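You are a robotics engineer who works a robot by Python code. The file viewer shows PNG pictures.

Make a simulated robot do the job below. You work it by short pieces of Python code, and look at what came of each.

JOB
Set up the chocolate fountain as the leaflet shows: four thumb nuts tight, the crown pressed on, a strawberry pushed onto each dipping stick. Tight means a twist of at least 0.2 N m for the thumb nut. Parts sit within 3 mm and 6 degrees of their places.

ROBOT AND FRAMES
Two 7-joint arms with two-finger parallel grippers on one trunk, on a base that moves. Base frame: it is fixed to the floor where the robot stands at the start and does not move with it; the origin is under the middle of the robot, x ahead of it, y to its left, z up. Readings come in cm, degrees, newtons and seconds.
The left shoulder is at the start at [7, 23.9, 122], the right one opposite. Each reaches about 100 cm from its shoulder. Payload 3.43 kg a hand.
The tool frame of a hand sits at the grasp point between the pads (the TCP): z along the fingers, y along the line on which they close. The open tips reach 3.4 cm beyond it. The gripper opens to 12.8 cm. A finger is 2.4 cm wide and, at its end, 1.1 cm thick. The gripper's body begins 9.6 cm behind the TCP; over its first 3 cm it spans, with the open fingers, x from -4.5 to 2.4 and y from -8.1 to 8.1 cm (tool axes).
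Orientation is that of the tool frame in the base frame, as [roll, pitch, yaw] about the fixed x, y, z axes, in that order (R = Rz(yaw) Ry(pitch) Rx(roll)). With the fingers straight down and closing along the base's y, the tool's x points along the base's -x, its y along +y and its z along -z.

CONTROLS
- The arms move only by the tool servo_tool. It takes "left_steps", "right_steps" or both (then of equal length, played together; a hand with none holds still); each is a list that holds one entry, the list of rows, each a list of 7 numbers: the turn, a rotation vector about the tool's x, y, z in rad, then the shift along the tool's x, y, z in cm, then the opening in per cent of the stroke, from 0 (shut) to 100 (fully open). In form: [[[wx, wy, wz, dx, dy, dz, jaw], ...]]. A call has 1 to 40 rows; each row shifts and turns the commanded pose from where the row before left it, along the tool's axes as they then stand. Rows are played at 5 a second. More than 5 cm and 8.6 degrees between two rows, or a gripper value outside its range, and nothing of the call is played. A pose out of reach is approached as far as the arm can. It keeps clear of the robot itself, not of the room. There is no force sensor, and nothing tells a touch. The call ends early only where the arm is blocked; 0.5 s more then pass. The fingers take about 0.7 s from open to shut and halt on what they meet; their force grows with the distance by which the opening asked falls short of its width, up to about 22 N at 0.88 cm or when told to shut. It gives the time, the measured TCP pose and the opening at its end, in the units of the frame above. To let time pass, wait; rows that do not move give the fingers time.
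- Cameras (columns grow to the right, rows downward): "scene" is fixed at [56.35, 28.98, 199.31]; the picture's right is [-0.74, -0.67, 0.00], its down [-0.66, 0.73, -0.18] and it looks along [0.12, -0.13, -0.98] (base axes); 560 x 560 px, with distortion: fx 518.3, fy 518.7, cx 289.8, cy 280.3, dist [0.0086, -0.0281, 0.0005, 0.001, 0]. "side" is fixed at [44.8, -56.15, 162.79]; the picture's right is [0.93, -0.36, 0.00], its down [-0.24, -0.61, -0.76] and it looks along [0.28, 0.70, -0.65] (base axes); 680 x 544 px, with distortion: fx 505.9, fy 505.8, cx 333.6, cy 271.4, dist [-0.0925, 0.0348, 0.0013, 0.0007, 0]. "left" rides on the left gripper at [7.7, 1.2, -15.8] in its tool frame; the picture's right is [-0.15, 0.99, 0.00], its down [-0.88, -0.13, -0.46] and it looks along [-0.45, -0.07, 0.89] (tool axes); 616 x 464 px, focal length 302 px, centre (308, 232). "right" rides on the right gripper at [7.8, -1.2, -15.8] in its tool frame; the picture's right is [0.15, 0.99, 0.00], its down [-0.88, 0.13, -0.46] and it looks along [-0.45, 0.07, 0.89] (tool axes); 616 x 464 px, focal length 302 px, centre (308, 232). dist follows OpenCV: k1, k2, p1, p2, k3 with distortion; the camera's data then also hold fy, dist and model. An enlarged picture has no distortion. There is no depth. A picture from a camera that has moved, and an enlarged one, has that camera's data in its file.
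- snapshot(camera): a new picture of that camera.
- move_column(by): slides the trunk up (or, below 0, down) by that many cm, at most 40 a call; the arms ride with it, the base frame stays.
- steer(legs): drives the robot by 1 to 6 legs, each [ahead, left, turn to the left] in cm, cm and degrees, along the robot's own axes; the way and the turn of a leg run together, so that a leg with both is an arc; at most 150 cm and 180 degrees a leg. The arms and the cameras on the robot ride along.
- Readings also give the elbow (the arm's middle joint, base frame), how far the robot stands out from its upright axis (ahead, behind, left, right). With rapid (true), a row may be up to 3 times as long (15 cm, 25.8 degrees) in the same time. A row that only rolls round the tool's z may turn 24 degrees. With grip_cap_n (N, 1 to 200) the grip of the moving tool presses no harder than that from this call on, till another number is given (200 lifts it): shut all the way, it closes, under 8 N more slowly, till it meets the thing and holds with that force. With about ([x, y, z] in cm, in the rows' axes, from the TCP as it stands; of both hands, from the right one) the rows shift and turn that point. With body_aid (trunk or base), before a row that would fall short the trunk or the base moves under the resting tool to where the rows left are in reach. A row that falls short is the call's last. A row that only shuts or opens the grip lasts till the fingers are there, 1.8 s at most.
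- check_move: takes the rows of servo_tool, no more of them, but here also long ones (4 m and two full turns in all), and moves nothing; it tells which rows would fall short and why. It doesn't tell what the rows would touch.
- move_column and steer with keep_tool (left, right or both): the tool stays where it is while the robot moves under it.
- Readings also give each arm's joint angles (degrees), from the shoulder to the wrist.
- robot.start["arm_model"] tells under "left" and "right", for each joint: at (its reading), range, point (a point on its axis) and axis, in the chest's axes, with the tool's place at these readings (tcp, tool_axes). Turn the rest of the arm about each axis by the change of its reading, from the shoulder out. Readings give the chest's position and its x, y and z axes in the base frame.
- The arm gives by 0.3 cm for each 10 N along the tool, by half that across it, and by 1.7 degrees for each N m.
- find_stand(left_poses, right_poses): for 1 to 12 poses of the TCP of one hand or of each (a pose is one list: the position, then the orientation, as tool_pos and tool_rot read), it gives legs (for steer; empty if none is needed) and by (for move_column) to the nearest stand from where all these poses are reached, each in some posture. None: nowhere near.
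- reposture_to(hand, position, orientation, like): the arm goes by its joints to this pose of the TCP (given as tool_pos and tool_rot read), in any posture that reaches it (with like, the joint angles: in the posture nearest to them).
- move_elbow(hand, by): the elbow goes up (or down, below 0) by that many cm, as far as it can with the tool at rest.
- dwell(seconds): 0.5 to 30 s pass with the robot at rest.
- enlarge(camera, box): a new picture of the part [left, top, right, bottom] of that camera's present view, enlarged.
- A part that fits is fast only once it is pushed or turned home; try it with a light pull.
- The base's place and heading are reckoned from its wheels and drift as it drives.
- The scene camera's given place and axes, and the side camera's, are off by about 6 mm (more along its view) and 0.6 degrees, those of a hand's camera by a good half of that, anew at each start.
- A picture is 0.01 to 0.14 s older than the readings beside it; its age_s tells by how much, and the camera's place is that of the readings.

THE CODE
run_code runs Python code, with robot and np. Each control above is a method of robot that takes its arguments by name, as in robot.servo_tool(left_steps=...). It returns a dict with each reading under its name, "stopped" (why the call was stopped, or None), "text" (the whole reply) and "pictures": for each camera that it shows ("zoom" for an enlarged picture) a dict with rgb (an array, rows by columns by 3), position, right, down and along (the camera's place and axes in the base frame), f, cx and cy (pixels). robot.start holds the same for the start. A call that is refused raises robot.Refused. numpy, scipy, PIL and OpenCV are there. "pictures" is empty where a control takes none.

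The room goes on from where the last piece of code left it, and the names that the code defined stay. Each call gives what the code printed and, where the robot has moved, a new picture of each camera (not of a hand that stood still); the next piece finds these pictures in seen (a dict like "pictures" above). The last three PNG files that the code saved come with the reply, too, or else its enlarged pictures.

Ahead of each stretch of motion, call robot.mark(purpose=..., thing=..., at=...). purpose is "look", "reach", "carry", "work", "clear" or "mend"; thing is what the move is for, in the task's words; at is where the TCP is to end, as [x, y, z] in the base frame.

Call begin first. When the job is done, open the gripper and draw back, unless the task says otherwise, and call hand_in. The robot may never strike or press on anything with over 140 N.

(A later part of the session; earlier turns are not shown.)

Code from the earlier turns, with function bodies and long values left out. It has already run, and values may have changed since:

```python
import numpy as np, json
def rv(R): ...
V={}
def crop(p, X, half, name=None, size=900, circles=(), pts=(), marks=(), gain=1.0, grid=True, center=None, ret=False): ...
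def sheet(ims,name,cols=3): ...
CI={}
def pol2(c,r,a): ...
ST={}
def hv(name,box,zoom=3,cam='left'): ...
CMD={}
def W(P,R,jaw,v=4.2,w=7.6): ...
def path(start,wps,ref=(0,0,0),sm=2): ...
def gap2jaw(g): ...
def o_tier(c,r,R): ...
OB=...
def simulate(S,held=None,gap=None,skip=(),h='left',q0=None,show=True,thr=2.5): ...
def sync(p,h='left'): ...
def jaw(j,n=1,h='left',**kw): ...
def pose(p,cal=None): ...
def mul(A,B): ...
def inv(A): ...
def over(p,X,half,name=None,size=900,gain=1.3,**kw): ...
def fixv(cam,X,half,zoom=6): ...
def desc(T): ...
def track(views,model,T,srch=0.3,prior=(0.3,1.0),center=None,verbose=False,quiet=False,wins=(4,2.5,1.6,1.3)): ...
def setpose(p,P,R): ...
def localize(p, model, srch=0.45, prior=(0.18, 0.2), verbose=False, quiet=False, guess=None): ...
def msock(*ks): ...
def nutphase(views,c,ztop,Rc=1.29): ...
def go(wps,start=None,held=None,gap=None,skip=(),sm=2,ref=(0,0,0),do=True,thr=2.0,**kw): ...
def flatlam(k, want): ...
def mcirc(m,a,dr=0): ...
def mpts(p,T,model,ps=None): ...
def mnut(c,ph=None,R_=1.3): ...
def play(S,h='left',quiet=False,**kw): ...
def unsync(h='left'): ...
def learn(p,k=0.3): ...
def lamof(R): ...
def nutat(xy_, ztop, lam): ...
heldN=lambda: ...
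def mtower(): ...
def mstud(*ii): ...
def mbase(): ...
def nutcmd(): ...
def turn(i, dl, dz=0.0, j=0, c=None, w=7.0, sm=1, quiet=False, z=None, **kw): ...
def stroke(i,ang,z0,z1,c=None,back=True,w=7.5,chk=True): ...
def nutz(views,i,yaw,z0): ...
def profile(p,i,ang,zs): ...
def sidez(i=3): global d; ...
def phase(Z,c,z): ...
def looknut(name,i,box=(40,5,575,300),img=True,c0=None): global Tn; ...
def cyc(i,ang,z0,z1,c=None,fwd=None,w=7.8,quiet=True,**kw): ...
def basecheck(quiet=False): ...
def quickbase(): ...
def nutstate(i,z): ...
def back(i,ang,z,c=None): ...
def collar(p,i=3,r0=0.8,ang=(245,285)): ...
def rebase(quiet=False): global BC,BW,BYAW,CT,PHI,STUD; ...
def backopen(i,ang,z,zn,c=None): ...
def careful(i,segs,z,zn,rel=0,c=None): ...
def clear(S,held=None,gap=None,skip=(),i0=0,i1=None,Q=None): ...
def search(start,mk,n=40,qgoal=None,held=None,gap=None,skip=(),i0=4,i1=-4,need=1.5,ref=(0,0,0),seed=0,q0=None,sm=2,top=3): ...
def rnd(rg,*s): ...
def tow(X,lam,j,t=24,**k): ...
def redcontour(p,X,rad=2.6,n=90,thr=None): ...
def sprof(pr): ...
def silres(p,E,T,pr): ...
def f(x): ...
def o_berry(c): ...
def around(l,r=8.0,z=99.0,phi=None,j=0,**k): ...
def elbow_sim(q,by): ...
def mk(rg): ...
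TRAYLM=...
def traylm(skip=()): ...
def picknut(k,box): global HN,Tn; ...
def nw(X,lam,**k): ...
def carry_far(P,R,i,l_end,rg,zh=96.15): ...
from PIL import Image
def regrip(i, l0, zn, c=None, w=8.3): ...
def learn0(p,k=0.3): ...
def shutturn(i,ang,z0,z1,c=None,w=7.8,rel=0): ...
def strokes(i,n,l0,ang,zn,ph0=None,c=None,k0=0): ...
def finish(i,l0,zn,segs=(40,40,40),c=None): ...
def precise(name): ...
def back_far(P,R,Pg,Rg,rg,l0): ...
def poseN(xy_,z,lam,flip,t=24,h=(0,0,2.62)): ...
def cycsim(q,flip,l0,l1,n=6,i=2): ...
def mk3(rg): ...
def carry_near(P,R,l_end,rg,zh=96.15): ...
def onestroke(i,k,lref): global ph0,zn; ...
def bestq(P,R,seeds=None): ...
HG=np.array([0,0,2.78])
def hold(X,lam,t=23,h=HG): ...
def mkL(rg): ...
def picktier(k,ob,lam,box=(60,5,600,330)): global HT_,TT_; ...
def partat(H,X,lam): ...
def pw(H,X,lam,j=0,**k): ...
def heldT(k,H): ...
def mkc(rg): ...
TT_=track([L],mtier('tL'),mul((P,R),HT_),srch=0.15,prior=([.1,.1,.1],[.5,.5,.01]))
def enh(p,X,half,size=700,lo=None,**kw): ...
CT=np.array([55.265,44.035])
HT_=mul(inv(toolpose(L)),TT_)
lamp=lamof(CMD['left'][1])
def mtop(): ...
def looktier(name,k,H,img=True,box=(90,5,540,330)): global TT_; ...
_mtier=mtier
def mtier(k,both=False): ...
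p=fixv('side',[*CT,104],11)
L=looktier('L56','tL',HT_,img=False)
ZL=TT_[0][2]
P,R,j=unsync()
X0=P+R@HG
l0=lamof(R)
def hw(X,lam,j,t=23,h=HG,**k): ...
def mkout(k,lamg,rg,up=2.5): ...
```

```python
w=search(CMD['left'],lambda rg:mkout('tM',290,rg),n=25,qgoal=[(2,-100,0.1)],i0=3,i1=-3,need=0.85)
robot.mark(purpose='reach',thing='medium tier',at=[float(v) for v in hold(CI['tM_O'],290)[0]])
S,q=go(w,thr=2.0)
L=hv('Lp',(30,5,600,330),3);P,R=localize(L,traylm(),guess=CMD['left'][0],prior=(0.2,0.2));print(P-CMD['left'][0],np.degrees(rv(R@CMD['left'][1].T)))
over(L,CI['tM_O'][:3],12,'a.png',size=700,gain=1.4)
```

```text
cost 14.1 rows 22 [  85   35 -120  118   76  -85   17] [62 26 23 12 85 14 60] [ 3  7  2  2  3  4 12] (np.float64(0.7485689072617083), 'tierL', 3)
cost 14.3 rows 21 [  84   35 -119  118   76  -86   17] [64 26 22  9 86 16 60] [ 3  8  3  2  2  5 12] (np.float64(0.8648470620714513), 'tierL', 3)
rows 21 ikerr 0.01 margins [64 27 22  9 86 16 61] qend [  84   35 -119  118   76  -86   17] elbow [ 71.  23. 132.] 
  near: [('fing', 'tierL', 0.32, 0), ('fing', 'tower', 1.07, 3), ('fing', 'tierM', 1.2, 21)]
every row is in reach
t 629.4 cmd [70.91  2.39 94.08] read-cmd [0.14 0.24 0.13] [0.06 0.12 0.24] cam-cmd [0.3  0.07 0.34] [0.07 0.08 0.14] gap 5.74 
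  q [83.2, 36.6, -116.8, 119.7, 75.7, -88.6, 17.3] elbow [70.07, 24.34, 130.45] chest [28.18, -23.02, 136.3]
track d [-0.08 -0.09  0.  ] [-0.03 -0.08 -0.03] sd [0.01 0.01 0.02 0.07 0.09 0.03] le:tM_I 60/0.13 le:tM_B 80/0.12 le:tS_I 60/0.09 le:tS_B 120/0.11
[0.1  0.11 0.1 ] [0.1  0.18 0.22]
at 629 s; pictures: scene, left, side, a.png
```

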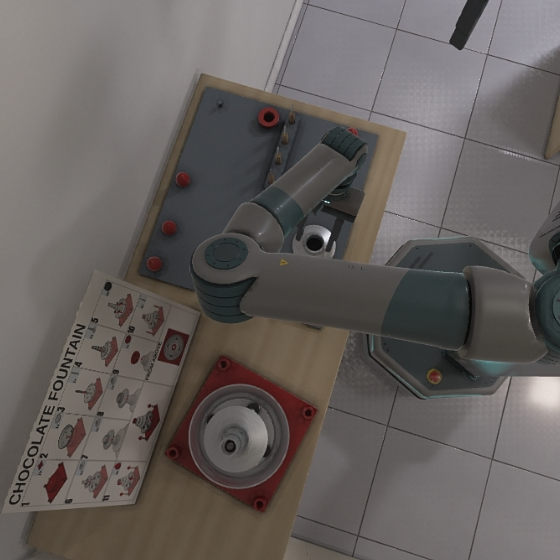

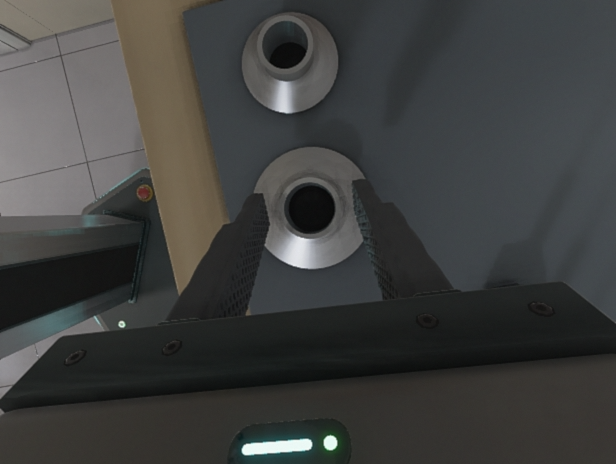

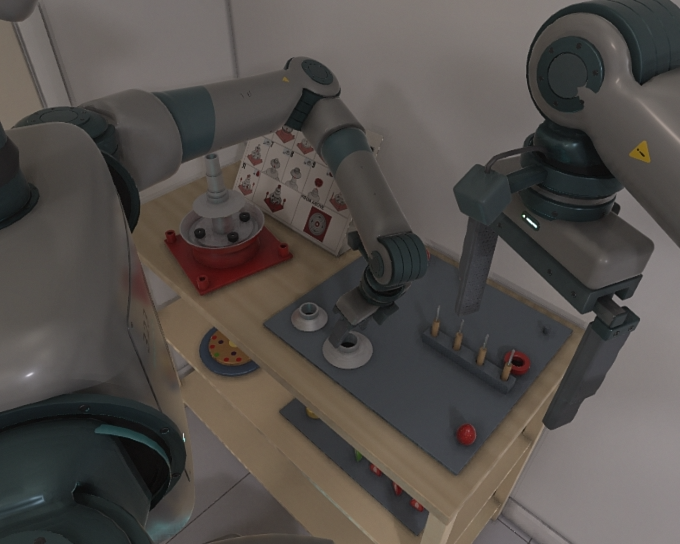

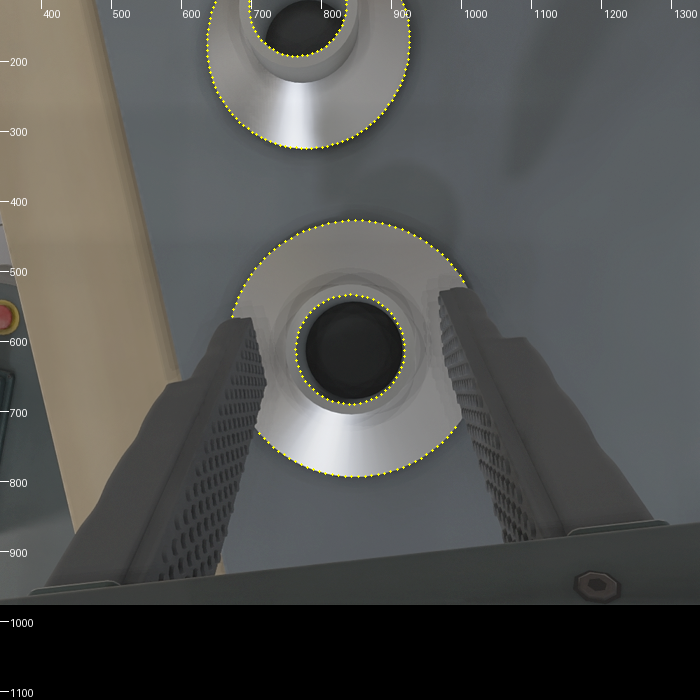

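```python
def picktier(k,ob,lam,box=(60,5,600,330)):
    global HT_,TT_
    Pg,Rg=hold(CI[k+'_O'],lam);g=2*CI[k+'_O'][3]
    S=path(CMD['left'],[W(Pg,Rg,gap2jaw(g+0.7),v=0.7)]);simulate(S,thr=1);play(S,quiet=True);jaw(0,2)
    TRAYLM.pop(k);OB.pop(ob)
    L=hv('Lp2',box,3.5);P,R=localize(L,traylm()+[dict(m,c=np.r_[CI[k+'_O'][:3]+m['c'][:3],m['c'][3]]) for m in mtier(k,True)],guess=CMD['left'][0],prior=(0.12,0.12));learn(L,0.4)
    TT_=track([L],mtier(k,True),(CI[k+'_O'][:3],np.eye(3)),srch=0.2,prior=([.2,.2,.1],[.3,.3,.01]));print(desc(TT_))
    HT_=mul(inv((P,R)),TT_);print('collar top in tool',HT_[0])
learn(L,0.6);sync(L);picktier('tM','tierM',290)
assert abs(ST['left_finger_gap']-4.33)<0.2 and abs(HT_[0][2]-2.76)<0.2
P,R,j=unsync();X0=P+R@HT_[0];l0=lamof(R)
def mkc(rg,le0=250):
    a=rnd(rg,4,3,3,15,3,3,15,12);le=le0+a[7]
    return [pw(HT_,X0+[0,0,3],l0,v=2),pw(HT_,X0+[0.5,4,8.5],l0),pw(HT_,np.array([72,25,106])+a[:3],280+a[3]),pw(HT_,np.array([65,39,116.5])+np.r_[a[4:6],0],258+a[6]),pw(HT_,[*(CT+[2.5,-1]),117.8],le,v=3.5),pw(HT_,[*CT,117],le,v=2),pw(HT_,[*CT,115.5],le,v=1)]
w=search(CMD['left'],mkc,n=40,held=heldT('tM',HT_),gap=4.3,i0=4,i1=-3,need=1.5,ref=HT_[0])
robot.mark(purpose='carry',thing='medium tier',at=[float(v) for v in partat(HT_,[*CT,106.65],250)[0]])
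S,q=go(w,held=heldT('tM',HT_),gap=4.3,ref=HT_[0],thr=3)
L=looktier('L57','tM',HT_)
```

```text
actual-raw [0.1  0.11 0.1 ] [0.1  0.18 0.22]
sync [0.1  0.11 0.1 ] [0.1  0.18 0.22]
rows 6 ikerr 0.00 margins [ 87  59  29  25  88  27 155] qend [  81   36 -118  117   74  -87   17] elbow [ 70.  24. 129.] 
  near: [('fing', 'tierM', 0.31, 6)]
gap 4.23 None
track d [-0.09 -0.    0.03] [-0.06 -0.1  -0.27] sd [0.01 0.01 0.01 0.06 0.07 0.02] le:tS_I 44/0.26 le:tS_B 92/0.14 le:I 60/0.34 le:B 80/0.60
actual-raw [ 0.03  0.1  -0.  ] [-0.11  0.17  0.09]
track d [-0.   -0.    0.04] [ 0.15 -0.04  0.  ] sd [0.   0.   0.01 0.1  0.11 0.01] le:I 60/0.14 le:B 81/0.15
[70.53  3.41 89.56] tilt [-0.04 -0.15] yaw -0.00
collar top in tool [-0.01 -0.    2.68]
cost 16.8 rows 22 [ 124  119 -101  132   68 -107 -115] [45 28 29 12 82  6 57] [ 4  6  3  3  3  2 13] (np.float64(2.565936202173475), 'tower', 19)
rows 22 ikerr 0.01 margins [45 28 29 12 82  6 57] qend [ 124  119 -101  132   68 -107 -115] elbow [ 20.  40. 126.] 
  near: [('held', 'tray', -0.02, 0), ('held', 'tower', 0.92, 22), ('fing', 'tray', 1.68, 0), ('fing', 'tower', 2.64, 22), ('held', 'tierS', 2.8, 0)]
every row is in reach
t 637.8 cmd [ 54.75  43.15 117.97] read-cmd [ 0.08  0.28 -0.01] [-0.17 -0.16 -0.34] cam-cmd [ 0.12  0.21 -0.  ] [-0.18 -0.09 -0.27] gap 4.23 
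  q [108.5, 118.7, -93.4, 132.3, 70.2, -97.8, -111.7] elbow [17.49, 39.93, 130.86] chest [27.83, -22.78, 136.57]
track d [0.1  0.03 0.03] [-0.05 -0.03 -0.08] sd [0.   0.   0.01 0.01 0.01 0.02] le:rim 86/0.15 le:rimI 74/0.13 le:FL 35/0.10 le:FLi 40/0.20 le:NR 14/0.17 le:FR 38/0.24 le:FRi 39/0.22 le:NL 40/0.23 le:NLi 40/0.27 le:ti 59/0.26
tool-cmd [-0.14  0.03 -0.05] [-0.13 -0.09 -0.23] gap 4.23
track d [ 0.    0.   -0.02] [-0.   -0.03  0.  ] sd [0.03 0.03 0.01 0.47 0.47 0.01] le:B 75/0.16
[ 55.13  44.06 115.43] tilt [-0.12  0.13] yaw -51.09 bottom off [-0.13  0.02] z 112.63 top seen [0. 0.] in tool [-0.02 -0.    2.7 ]
at 638 s; pictures: scene, left, side, a.png
```

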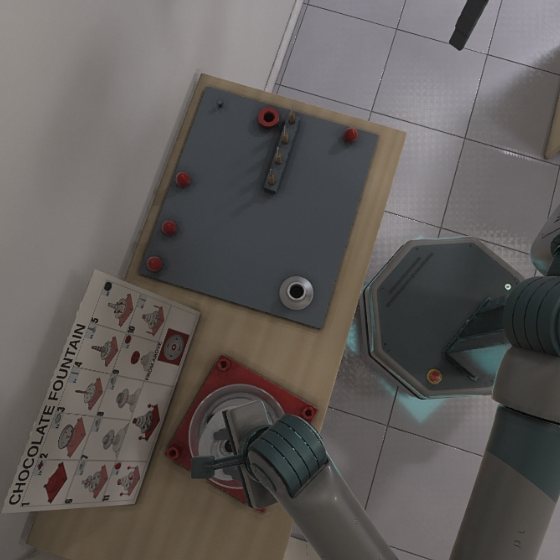

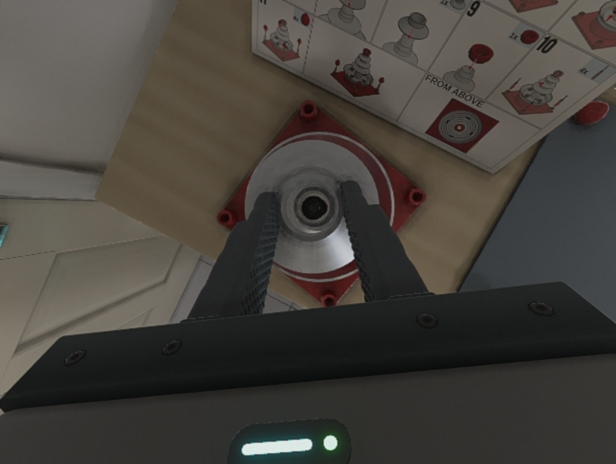

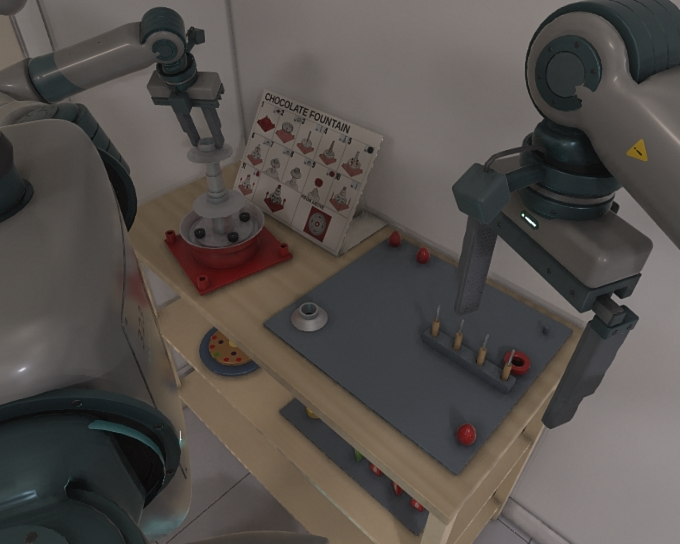

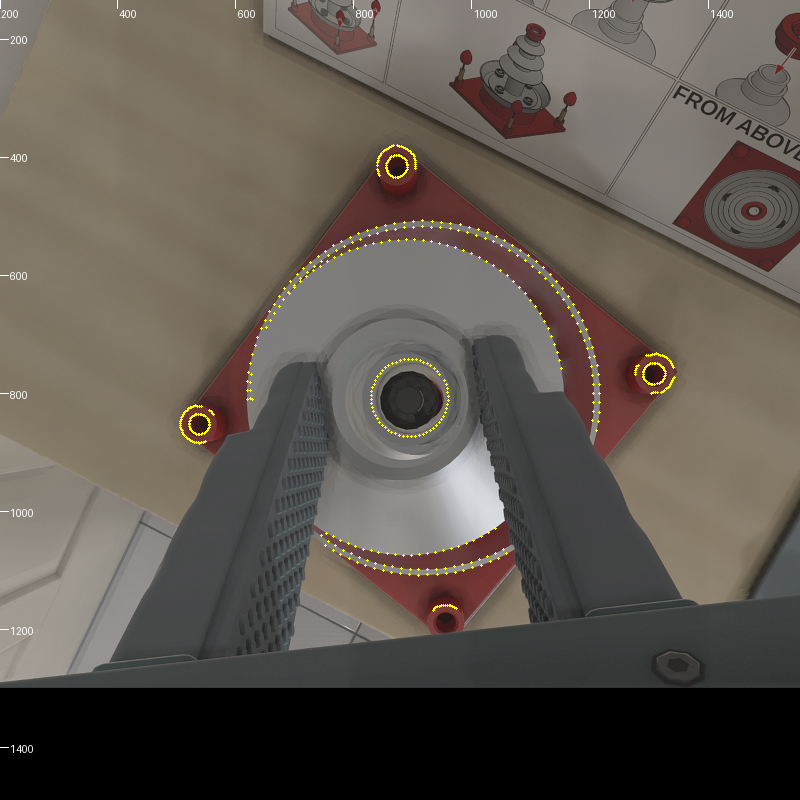

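```python
learn(L);sync(L);lamp=lamof(CMD['left'][1]);print(lamp);g=4.23
HT_=(HT_[0]+[0,0,0.02],HT_[1])
def off(): return (TT_[0]-2.8*TT_[1][:,2])[:2]-CT
S,q=go([pw(HT_,[*CT,114.7],lamp,v=0.5),pw(HT_,[*(CT+[-0.02,0.03]),112.0],lamp,v=1.2),pw(HT_,[*(CT+[-0.02,0.04]),111.0],lamp,v=0.6)],ref=HT_[0],gap=g,thr=0.2,quiet=True)
L=looktier('L58','tM',HT_,img=False);learn(L);sync(L)
if np.linalg.norm(off())>0.055:
    S,q=go([pw(HT_,[*CT,110.8],lamp,v=0.12)],ref=HT_[0],gap=g,thr=0.2,sm=1,quiet=True);L=looktier('L59','tM',HT_,img=False);sync(L)
if np.linalg.norm(off())<0.08:
    S,q=go([pw(HT_,[*CT,110.1],lamp,v=0.25)],ref=HT_[0],gap=g,thr=0.2,sm=1,quiet=True);L=looktier('L60','tM',HT_,img=False)
    if TT_[0][2]<110.23:
        S,q=go([pw(HT_,[*(CT-[0.04,0]),107.3],lamp,v=0.7),pw(HT_,[*(CT-[0.05,0]),106.45],lamp,v=0.25)],ref=HT_[0],gap=g,thr=0.2,quiet=True)
        L=looktier('L61','tM',HT_,img=False)
p=fixv('side',[*CT,106],11);crop(p,[*CT,106],10,'a.png',size=700,gain=1.4)
```

```text
actual-raw [-0.14  0.03 -0.05] [-0.13 -0.09 -0.23]
sync [-0.14  0.03 -0.05] [-0.13 -0.09 -0.23]
239.1185213970919
rows 8 ikerr 0.02 margins [62 28 46 11 94 17 61] qend [ 107  119 -101  133   65  -91 -110] elbow [ 17.  40. 130.] 
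  near: []
every row is in reach
track d [-0.06  0.05 -0.07] [ 0.14 -0.23 -0.05] sd [0.   0.   0.01 0.01 0.01 0.02] le:rim 88/0.32 le:rimI 87/0.18 le:FL 37/0.52 le:FLi 40/0.55 le:FR 37/0.26 le:FRi 40/0.25 le:NL 44/0.08 le:NLi 40/0.11 le:ti 26/0.43
tool-cmd [ 0.14 -0.    0.1 ] [-0.28  0.09  0.33] gap 4.23
track d [-0. -0. -0.] [ 0.01 -0.    0.  ] sd [0.03 0.03 0.01 0.47 0.46 0.01] le:B 81/0.13
[ 55.37  44.06 111.09] tilt [0.08 0.27] yaw -51.11 bottom off [0.1  0.01] z 108.29 top seen [0.03 0.09] in tool [-0.02 -0.01  2.7 ]
actual-raw [0.04 0.01 0.06] [-0.37  0.02  0.17]
sync [ 0.14 -0.    0.1 ] [-0.28  0.09  0.33]
rows 4 ikerr 0.00 margins [62 27 46 12 99 23 62] qend [ 108  120 -101  132   65  -92 -110] elbow [ 17.  40. 130.] 
  near: []
every row is in reach
track d [0.04 0.13 0.05] [-0.02  0.03 -0.03] sd [0.   0.   0.01 0.01 0.01 0.02] le:rim 88/0.21 le:rimI 88/0.11 le:FL 37/0.12 le:FLi 40/0.16 le:FR 37/0.16 le:FRi 40/0.22 le:NL 46/0.18 le:NLi 40/0.20 le:ti 56/0.13
tool-cmd [ 0.02 -0.1  -0.07] [ 0.49 -0.05 -0.15] gap 4.23
track d [-0. -0. -0.] [0. 0. 0.] sd [0.03 0.03 0.01 0.47 0.46 0.01] le:B 81/0.14
[ 55.29  43.95 110.74] tilt [-0.05 -0.5 ] yaw -51.59 bottom off [ 0.03 -0.06] z 107.94 top seen [-0.  0.] in tool [-0.02 -0.01  2.7 ]
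sync [ 0.02 -0.1  -0.07] [ 0.49 -0.05 -0.15]
rows 4 ikerr 0.00 margins [ 63  27  44  11 100  24  62] qend [ 107  120 -103  132   64  -90 -110] elbow [ 17.  40. 130.] 
  near: []
every row is in reach
track d [0.1  0.04 0.05] [ 0.02  0.   -0.07] sd [0.   0.   0.01 0.01 0.01 0.02] le:rim 89/0.19 le:rimI 88/0.11 le:FL 37/0.10 le:FLi 40/0.20 le:FR 43/0.33 le:FRi 40/0.24 le:NL 47/0.24 le:NLi 40/0.26 le:ti 58/0.14
tool-cmd [-0.14  0.01 -0.07] [-0.32 -0.08 -0.13] gap 4.23
track d [-0.   -0.   -0.01] [-0.01 -0.01  0.  ] sd [0.03 0.03 0.01 0.47 0.46 0.01] le:B 81/0.14
[ 55.13  44.03 110.02] tilt [-0.09  0.33] yaw -51.57 bottom off [-0.13 -0.03] z 107.22 top seen [-0.  0.] in tool [-0.02 -0.01  2.7 ]
rows 10 ikerr 0.01 margins [ 63  27  38  12 100  25  62] qend [ 107  120 -109  132   59  -85 -108] elbow [ 16.  40. 130.] 
  near: []
every row is in reach
track d [ 0.07  0.05 -0.13] [-0.05 -0.02 -0.14] sd [0.   0.   0.01 0.01 0.01 0.02] le:rim 82/0.17 le:rimI 90/0.15 le:FL 37/0.10 le:FLi 40/0.17 le:FR 44/0.26 le:FRi 40/0.36 le:NL 51/0.20 le:NLi 40/0.27 le:ti 60/0.10
tool-cmd [-0.08 -0.02  0.19] [-0.08 -0.1  -0.11] gap 4.23
track d [-0.    0.   -0.01] [0.03 0.01 0.  ] sd [0.03 0.03 0.02 0.47 0.47 0.01] le:B 70/0.15
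[ 55.14  44.01 106.63] tilt [-0.09  0.05] yaw -51.54 bottom off [-0.12 -0.02] z 103.83 top seen [-0.  0.] in tool [-0.02 -0.01  2.71]
at 645 s; pictures: scene, left, side, a.png
```

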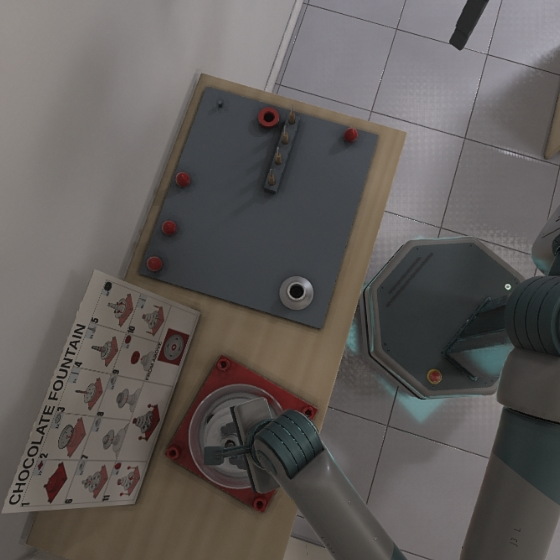

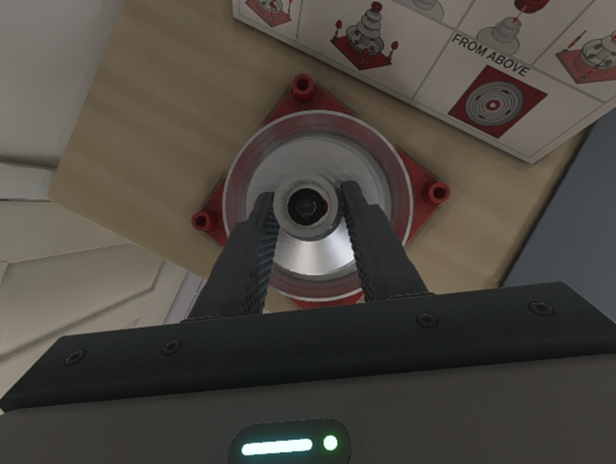

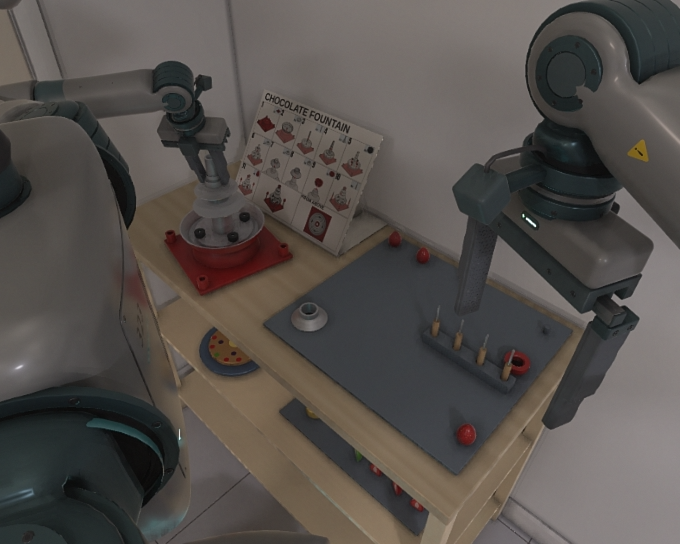

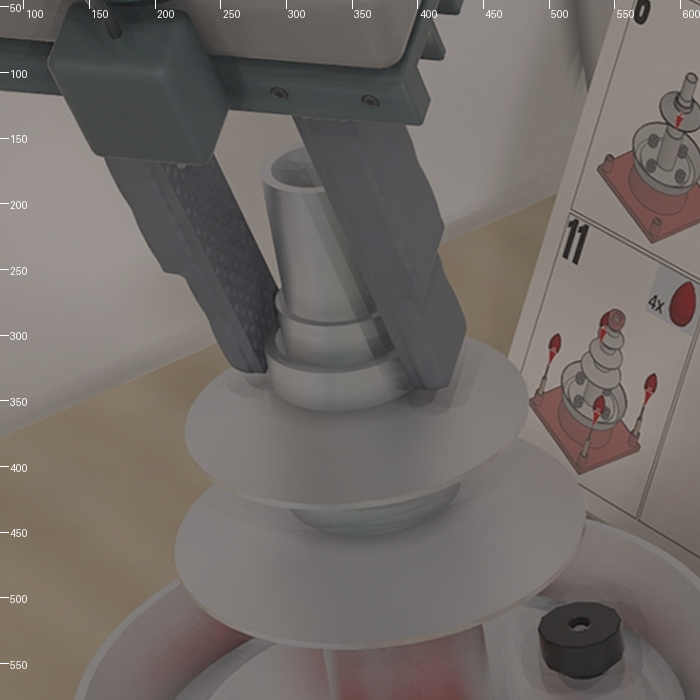

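```python
robot.mark(purpose='clear',thing='medium tier',at=[float(v) for v in CMD['left'][0]+[0,0,3]])
jaw(gap2jaw(5.9),2)
L=looktier('L62','tM',HT_,img=False);learn(L,0.4)
ZM=TT_[0][2];OB['tierM']=o_tier([*TT_[0][:2],ZM-2.77],2.23,4.9)
P,R,j=unsync();X0=P+R@HG;l0=lamof(R)
w=search(CMD['left'],lambda rg:mkout('tS',295,rg,up=2.2),n=40,qgoal=[(2,-100,0.1)],i0=3,i1=-3,need=0.8)
robot.mark(purpose='reach',thing='small tier',at=[float(v) for v in hold(CI['tS_O'],295)[0]])
S,q=go(w,thr=2.0)
L=hv('Lp',(30,5,600,330),3);P,R=localize(L,traylm()+msock('sockNR','sockFR'),guess=CMD['left'][0],prior=(0.2,0.2));print(P-CMD['left'][0],np.degrees(rv(R@CMD['left'][1].T)))
over(L,CI['tS_O'][:3],12,'a.png',size=700,gain=1.4)
```

```text
gap 5.87 None
track d [0.08 0.08 0.03] [-0.03 -0.05 -0.07] sd [0.   0.   0.01 0.01 0.01 0.02] le:rim 81/0.17 le:rimI 87/0.13 le:FL 37/0.15 le:FLi 40/0.17 le:FR 44/0.21 le:FRi 40/0.39 le:NL 48/0.22 le:NLi 40/0.31 le:ti 60/0.09
tool-cmd [-0.1  -0.01 -0.07] [-0.16 -0.04 -0.1 ] gap 5.87
track d [0.02 0.   0.25] [0.07 0.01 0.  ] sd [0.03 0.03 0.02 0.47 0.47 0.01] le:B 75/0.18
[ 55.14  44.02 106.63] tilt [-0.03  0.09] yaw -51.53 bottom off [-0.12 -0.02] z 103.83 top seen [0. 0.] in tool [0.1  0.01 2.47]
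actual-raw [-0.05 -0.09 -0.1 ] [ 0.08 -0.07 -0.13]
cost 13.7 rows 19 [  88   50 -127  125   71  -82   14] [57 26 20 11 86  8 63] [ 4  7  3  1  4  4 12] (np.float64(0.7705544917210359), 'tierM', 3)
cost 13.8 rows 19 [  87   51 -125  125   71  -83   14] [58 26 22  8 88  9 63] [ 4  8  4  2  2  4 12] (np.float64(0.8716490885215333), 'tierM', 3)
rows 19 ikerr 0.02 margins [58 27 22  8 88  9 63] qend [  87   51 -125  125   71  -83   14] elbow [ 63.  33. 133.] 
  near: [('fing', 'tierM', 0.28, 0), ('fing', 'tower', 1.03, 0), ('fing', 'tierS', 1.21, 19)]
every row is in reach
t 650.4 cmd [66.77 13.15 94.08] read-cmd [ 0.13  0.31 -0.04] [ 0.16 -0.33  0.04] cam-cmd [ 0.11  0.25 -0.04] [ 0.22 -0.33  0.02] gap 5.21 
  q [81.2, 53.5, -118.3, 125.2, 68.3, -87.7, 12.8] elbow [61.49, 33.82, 131.56] chest [28.1, -23.0, 137.21]
track d [-0.09 -0.04  0.04] [ 0.02 -0.08  0.  ] sd [0.01 0.01 0.02 0.12 0.13 0.2 ] le:tS_I 60/0.07 le:tS_B 79/0.07
[ 0.06  0.12 -0.07] [ 0.17 -0.25  0.03]
at 650 s; pictures: scene, left, side, a.png
```

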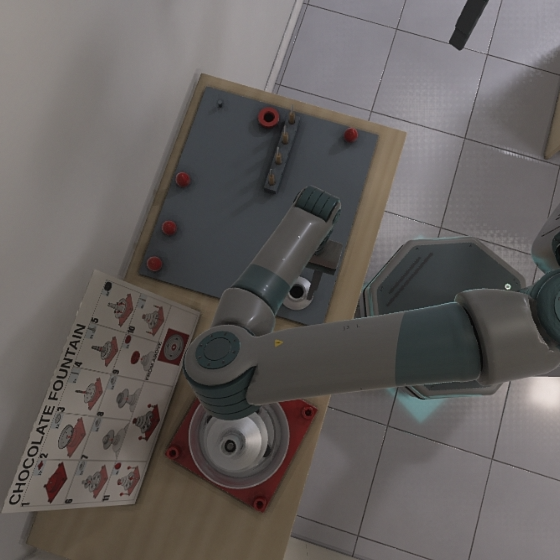

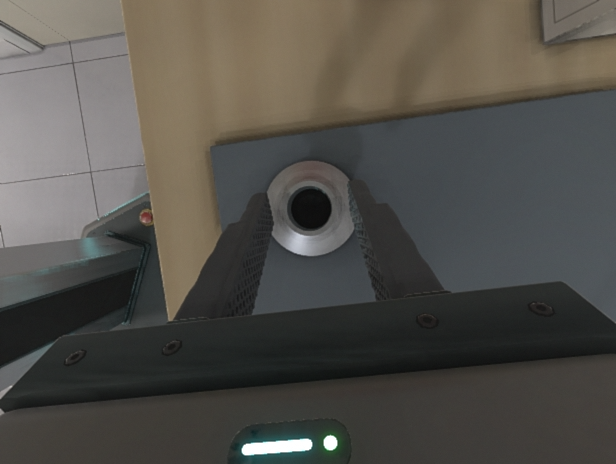

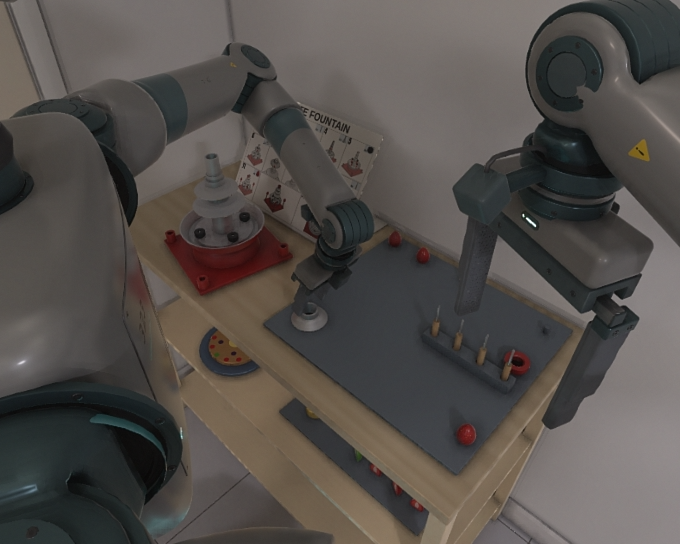

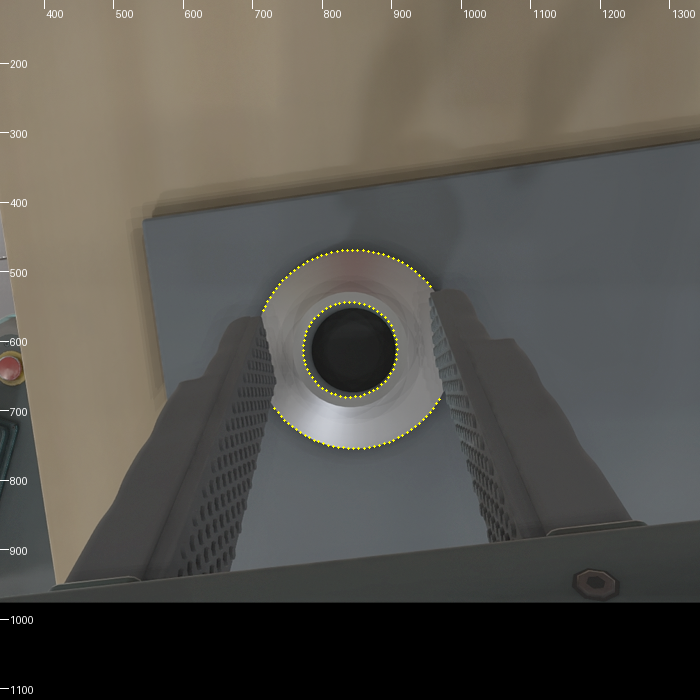

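```python
learn(L,0.6);sync(L);picktier('tS','tierS',295)
assert abs(ST['left_finger_gap']-3.8)<0.25 and abs(HT_[0][2]-2.76)<0.2
P,R,j=unsync();X0=P+R@HT_[0];l0=lamof(R);g=3.8
def mkc(rg,le0=246):
    a=rnd(rg,4,3,3,15,3,2,15,10);le=le0+a[7]
    return [pw(HT_,X0+[0,0,3],l0,v=2),pw(HT_,X0+[2,4,8.5],l0),pw(HT_,np.array([71,29,107])+a[:3],278+a[3]),pw(HT_,np.array([65,40,116.2])+np.r_[a[4:6],0],255+a[6]),pw(HT_,[*(CT+[2.5,-0.7]),117.3],le,v=3.5),pw(HT_,[*CT,116.6],le,v=2),pw(HT_,[*CT,115.25],le,v=0.9)]
w=search(CMD['left'],mkc,n=40,held=heldT('tS',HT_),gap=g,i0=4,i1=-3,need=1.5,ref=HT_[0])
robot.mark(purpose='carry',thing='small tier',at=[float(v) for v in partat(HT_,[*CT,110.65],240)[0]])
S,q=go(w,held=heldT('tS',HT_),gap=g,ref=HT_[0],thr=3)
L=looktier('L63','tS',HT_)
```

```text
actual-raw [ 0.06  0.12 -0.07] [ 0.17 -0.25  0.03]
sync [ 0.06  0.12 -0.07] [ 0.17 -0.25  0.03]
rows 5 ikerr 0.01 margins [ 89  75  28  20  96  28 160] qend [  79   52 -119  123   67  -86   12] elbow [ 62.  33. 130.] 
  near: [('fing', 'tierS', 0.32, 5)]
gap 3.76 None
track d [-0.08  0.06  0.06] [ 0.01 -0.03  0.  ] sd [0.01 0.01 0.02 0.08 0.09 0.12] le:I 55/0.10 le:B 76/0.09
actual-raw [ 0.08 -0.04 -0.05] [-0.05  0.1  -0.17]
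track d [-0. -0.  0.] [ 0.01 -0.05 -0.  ] sd [0.   0.   0.02 0.11 0.12 0.01] le:I 55/0.10 le:B 76/0.10
[66.31 14.13 89.53] tilt [-0.05 -0.01] yaw -0.00
collar top in tool [ 0.11 -0.01  2.8 ]
cost 10.0 rows 19 [ 117  118 -100  133   67 -103 -106] [53 29 28 11 90  8 66] [ 4  6  3  3  2  3 11] (np.float64(2.123945773657667), 'tower', 16)
rows 19 ikerr 0.02 margins [53 29 28 11 90  8 66] qend [ 117  118 -100  133   67 -103 -106] elbow [ 19.  40. 129.] 
  near: [('held', 'tray', -0.01, 0), ('held', 'tower', 0.61, 19), ('fing', 'tray', 1.73, 0), ('fing', 'tower', 2.41, 19)]
every row is in reach
t 657.1 cmd [ 54.77  42.95 117.79] read-cmd [0.28 0.32 0.01] [-0.09  0.25 -0.16] cam-cmd [0.37 0.34 0.14] [-0.09  0.08 -0.05] gap 3.76 
  q [106.5, 117.2, -94.3, 132.6, 68.6, -98.1, -104.0] elbow [18.79, 40.63, 132.57] chest [27.86, -22.81, 137.12]
track d [0.01 0.01 0.06] [-0.01  0.01 -0.09] sd [0.   0.   0.01 0.01 0.01 0.02] le:rim 85/0.14 le:rimI 86/0.08 le:FL 38/0.15 le:FLi 40/0.15 le:NR 13/0.10 le:FR 36/0.29 le:FRi 38/0.21 le:NL 45/0.22 le:NLi 40/0.21 le:ti 56/0.19
tool-cmd [ 0.06  0.09 -0.03] [-0.07  0.15 -0.01] gap 3.76
track d [ 0.   -0.01  0.01] [ 0.04 -0.04 -0.  ] sd [0.03 0.03 0.03 0.48 0.48 0.01] le:B 46/0.24
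[ 55.32  44.12 115.23] tilt [0.11 0.04] yaw -50.28 bottom off [0.05 0.08] z 112.43 top seen [ 0. -0.] in tool [ 0.1  -0.    2.79]
at 657 s; pictures: scene, left, side, a.png
```

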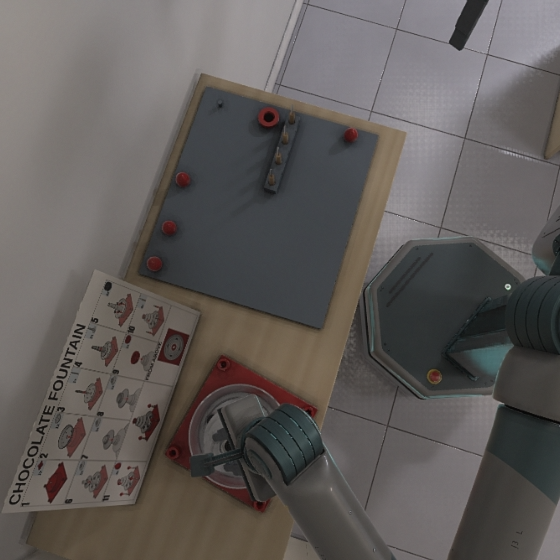

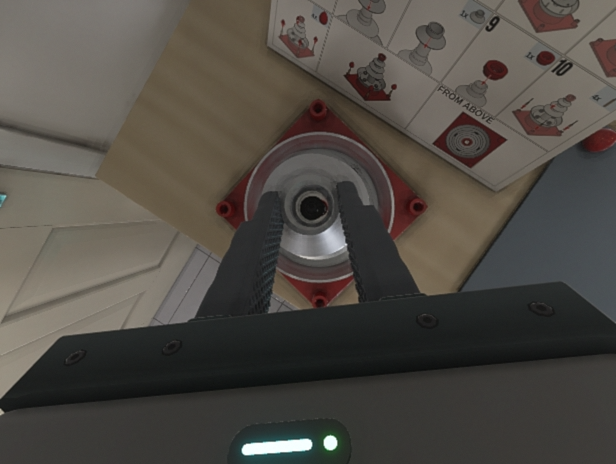

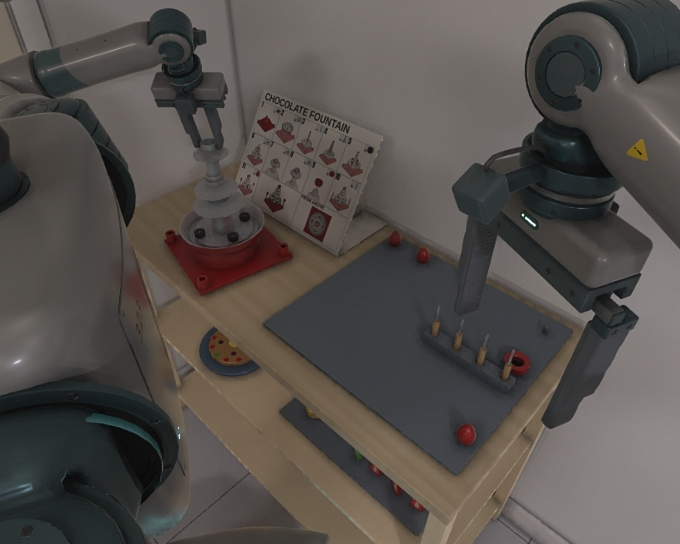

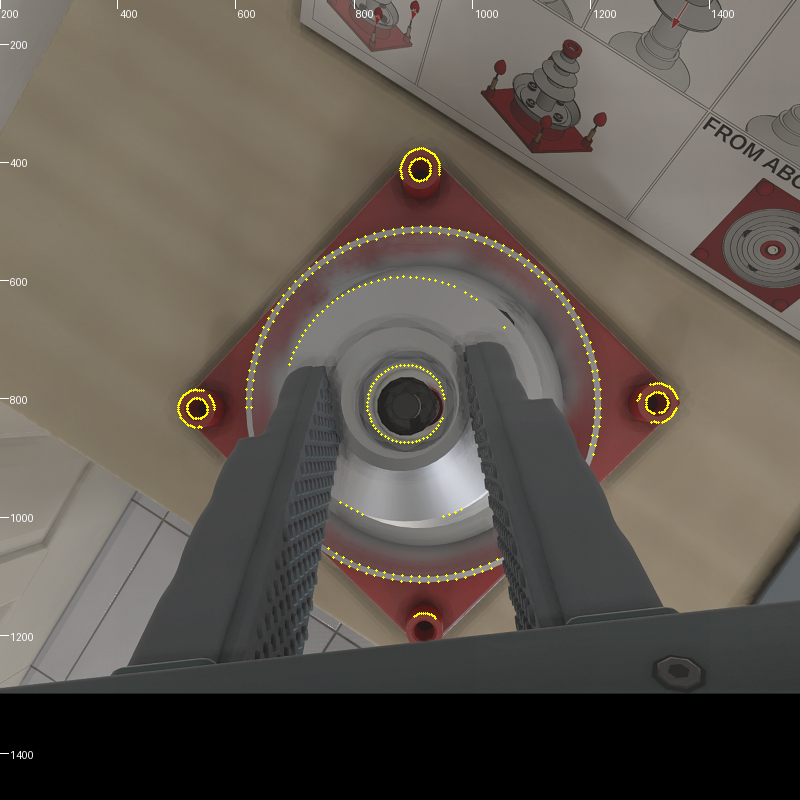

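```python
learn(L);sync(L);lamp=lamof(CMD['left'][1]);print(lamp)
S,q=go([pw(HT_,[*CT,114.8],lamp,v=0.2)],ref=HT_[0],gap=g,thr=0.1,sm=1,quiet=True);L=looktier('L64','tS',HT_,img=False)
if np.linalg.norm(off())<0.075:
    c=CT-0.6*off()
    S,q=go([pw(HT_,[*c,114.1],lamp,v=0.25)],ref=HT_[0],gap=g,thr=0.1,sm=1,quiet=True);L=looktier('L65','tS',HT_,img=False)
    if TT_[0][2]<114.25:
        c=c-0.7*off()
        S,q=go([pw(HT_,[*c,111.3],lamp,v=0.7),pw(HT_,[*c,110.48],lamp,v=0.25)],ref=HT_[0],gap=g,thr=0.1,quiet=True)
        L=looktier('L66','tS',HT_,img=False)
p=fixv('side',[*CT,108],10);crop(p,[*CT,108],9,'a.png',size=700,gain=1.4)
```

```text
actual-raw [ 0.06  0.09 -0.03] [-0.07  0.15 -0.01]
sync [ 0.06  0.09 -0.03] [-0.07  0.15 -0.01]
245.4470444433867
rows 4 ikerr 0.00 margins [64 30 52 11 95 17 69] qend [ 106  117  -95  133   68  -98 -103] elbow [ 18.  41. 132.] 
  near: []
every row is in reach
track d [-0.    0.06 -0.05] [-0.03 -0.01 -0.13] sd [0.   0.   0.01 0.01 0.01 0.02] le:rim 85/0.16 le:rimI 85/0.11 le:FL 36/0.11 le:FLi 40/0.14 le:NR 14/0.24 le:FR 36/0.28 le:FRi 40/0.29 le:NL 42/0.25 le:NLi 40/0.25 le:ti 56/0.24
tool-cmd [0.   0.05 0.03] [-0.06  0.19 -0.26] gap 3.76
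track d [-0.   -0.01 -0.01] [ 0.04 -0.05 -0.  ] sd [0.03 0.03 0.03 0.48 0.48 0.01] le:B 41/0.20
[ 55.26  44.07 114.83] tilt [0.14 0.03] yaw -50.29 bottom off [-0.01  0.03] z 112.03 top seen [ 0. -0.] in tool [ 0.1  -0.01  2.8 ]
rows 4 ikerr 0.00 margins [64 30 50 11 96 17 69] qend [ 106  117  -97  133   67  -97 -103] elbow [ 18.  41. 132.] 
  near: []
every row is in reach
track d [ 0.01  0.09 -0.01] [-0.01  0.04 -0.1 ] sd [0.   0.   0.01 0.01 0.01 0.02] le:rim 86/0.19 le:rimI 86/0.11 le:FL 37/0.08 le:FLi 40/0.12 le:NR 12/0.07 le:FR 38/0.31 le:FRi 40/0.29 le:NL 43/0.26 le:NLi 40/0.23 le:ti 55/0.23
tool-cmd [ 0.01 -0.05  0.04] [-0.06  0.16 -0.28] gap 3.76
track d [-0.01 -0.01  0.05] [-0.01 -0.05  0.  ] sd [0.03 0.03 0.02 0.48 0.48 0.01] le:B 36/0.16
[ 55.27  43.95 114.19] tilt [0.11 0.07] yaw -50.31 bottom off [-0.   -0.09] z 111.39 top seen [ 0. -0.] in tool [ 0.11 -0.01  2.75]
rows 10 ikerr 0.01 margins [64 29 44 11 97 19 70] qend [ 105  118 -103  133   63  -91 -101] elbow [ 18.  40. 132.] 
  near: []
every row is in reach
track d [ 0.01  0.13 -0.06] [-0.01  0.01 -0.04] sd [0.   0.   0.01 0.01 0.01 0.02] le:rim 89/0.22 le:rimI 88/0.12 le:FL 37/0.13 le:FLi 40/0.13 le:FR 39/0.25 le:FRi 40/0.23 le:NL 48/0.18 le:NLi 40/0.19 le:ti 53/0.12
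tool-cmd [-0.   -0.1   0.16] [ 0.07  0.   -0.27] gap 3.76
track d [ 0.    0.   -0.03] [-0.   -0.01 -0.  ] sd [0.03 0.03 0.04 0.48 0.48 0.01] le:B 52/0.11
[ 55.27  43.98 110.62] tilt [-0.01 -0.07] yaw -50.30 bottom off [ 0.01 -0.05] z 107.82 top seen [-0.  0.] in tool [ 0.1  -0.01  2.82]
at 662 s; pictures: scene, left, side, a.png
```

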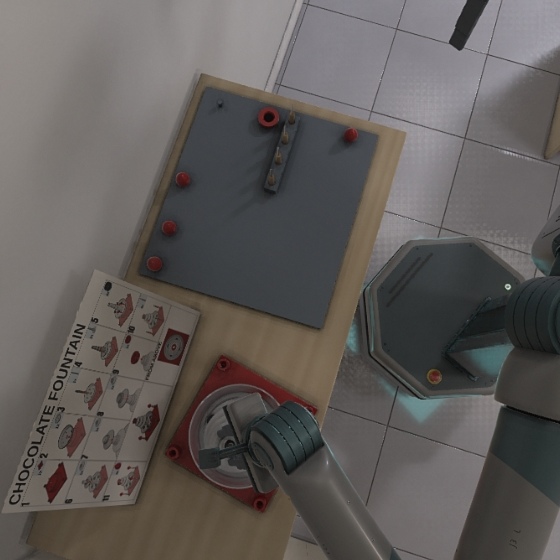

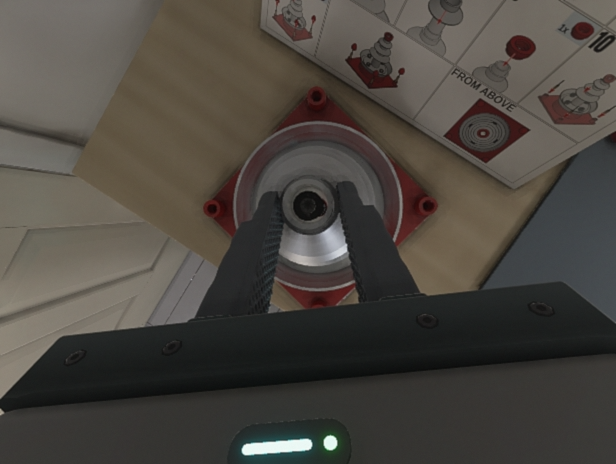

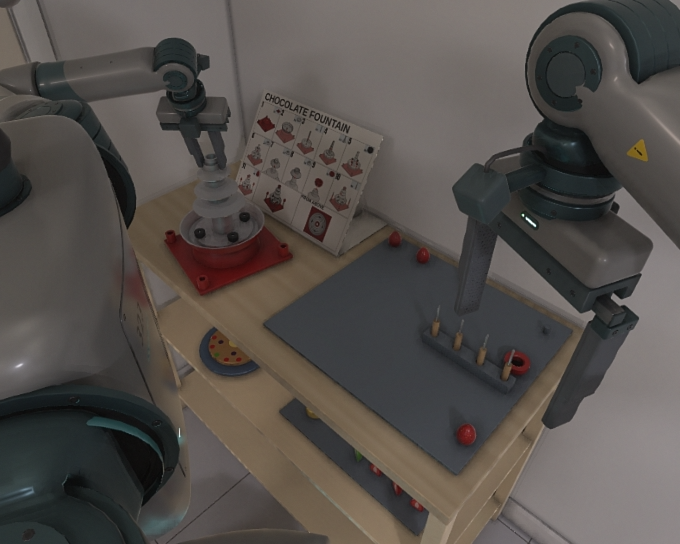

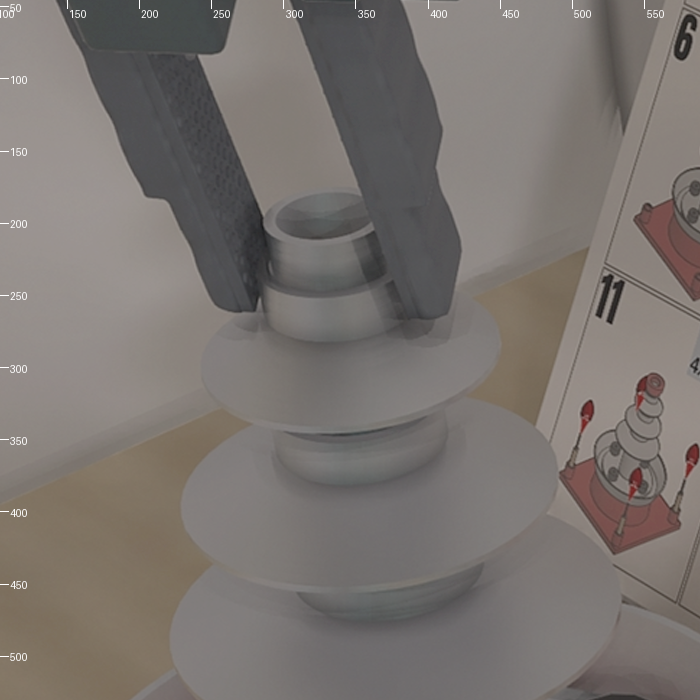

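```python
robot.mark(purpose='clear',thing='small tier',at=[float(v) for v in CMD['left'][0]+[0,0,3]])
jaw(gap2jaw(5.5),2)
L=looktier('L67','tS',HT_,img=False);learn(L,0.4)
ZS=TT_[0][2];OB['tierS']=o_tier([*TT_[0][:2],ZS-2.77],1.98,3.8)
sS=fixv('scene',[92,-8,91],12);dS=fixv('side',[91,-8,92],12);V['sS']=sS;V['dS']=dS
ims=[crop(sS,[91,-8,92],10.5,size=800,gain=1.5),crop(dS,[90.5,-8,92],10.5,size=800,gain=1.5)]
for nm in ('L1','L10w','L16','L17'):
    try: ims.append(crop(V[nm],[90.5,-8,92],11,size=800,gain=1.5));print(nm,pose(V[nm])[0],V[nm]['f'])
    except Exception as e: print(nm,e)
sheet(ims,'a.png',cols=3)
```

```text
gap 5.45 None
track d [0.06 0.05 0.02] [ 0.    0.   -0.06] sd [0.   0.   0.01 0.01 0.01 0.02] le:rim 89/0.19 le:rimI 88/0.11 le:FL 37/0.12 le:FLi 40/0.13 le:FR 40/0.24 le:FRi 40/0.31 le:NL 45/0.17 le:NLi 40/0.20 le:ti 52/0.13
tool-cmd [-0.05 -0.13  0.03] [ 0.01  0.08 -0.27] gap 5.45
track d [0.05 0.04 0.09] [ 0.04 -0.05 -0.  ] sd [0.03 0.03 0.03 0.48 0.47 0.01] le:B 53/0.11
[ 55.27  43.99 110.6 ] tilt [ 0.04 -0.06] yaw -50.30 bottom off [ 0.01 -0.04] z 107.80 top seen [-0.    0.01] in tool [0.19 0.02 2.74]
actual-raw [-0.01 -0.06  0.01] [-0.04  0.19 -0.28]
L1 [ 67.5    0.09 133.7 ] 1056.4
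L10w [ 78.06 -11.21 127.93] 1207.3
L16 [ 86.53 -19.34 109.47] 1207.3
L17 [ 86.27 -19.5  107.85] 1207.3
at 663 s; pictures: scene, left, side
```

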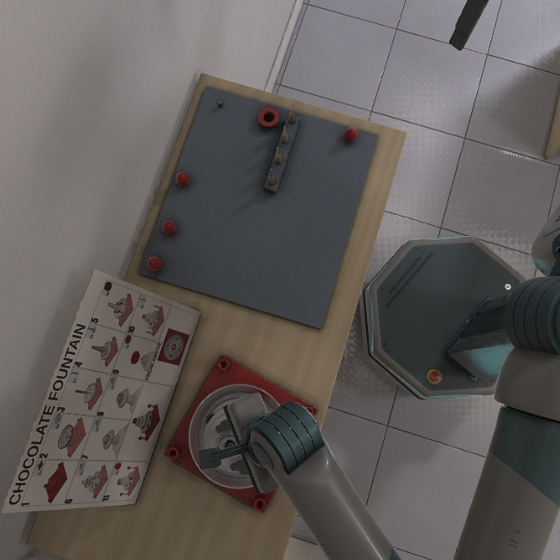

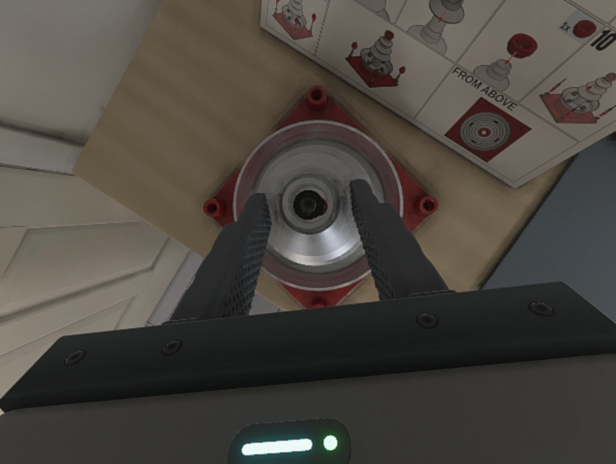

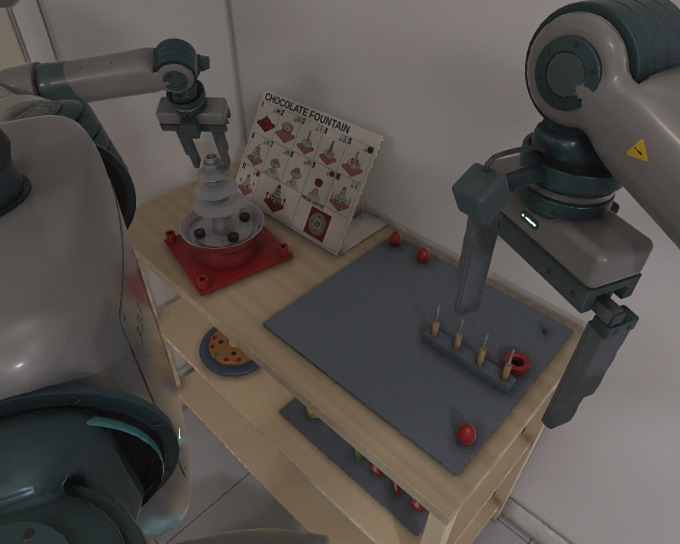

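```python
sheet(ims[:2],'a.png',cols=2);sheet(ims[2:4],'b.png',cols=2);sheet(ims[4:6],'c.png',cols=2)
```

```text
at 663 s; pictures: a.png, b.png, c.png
```

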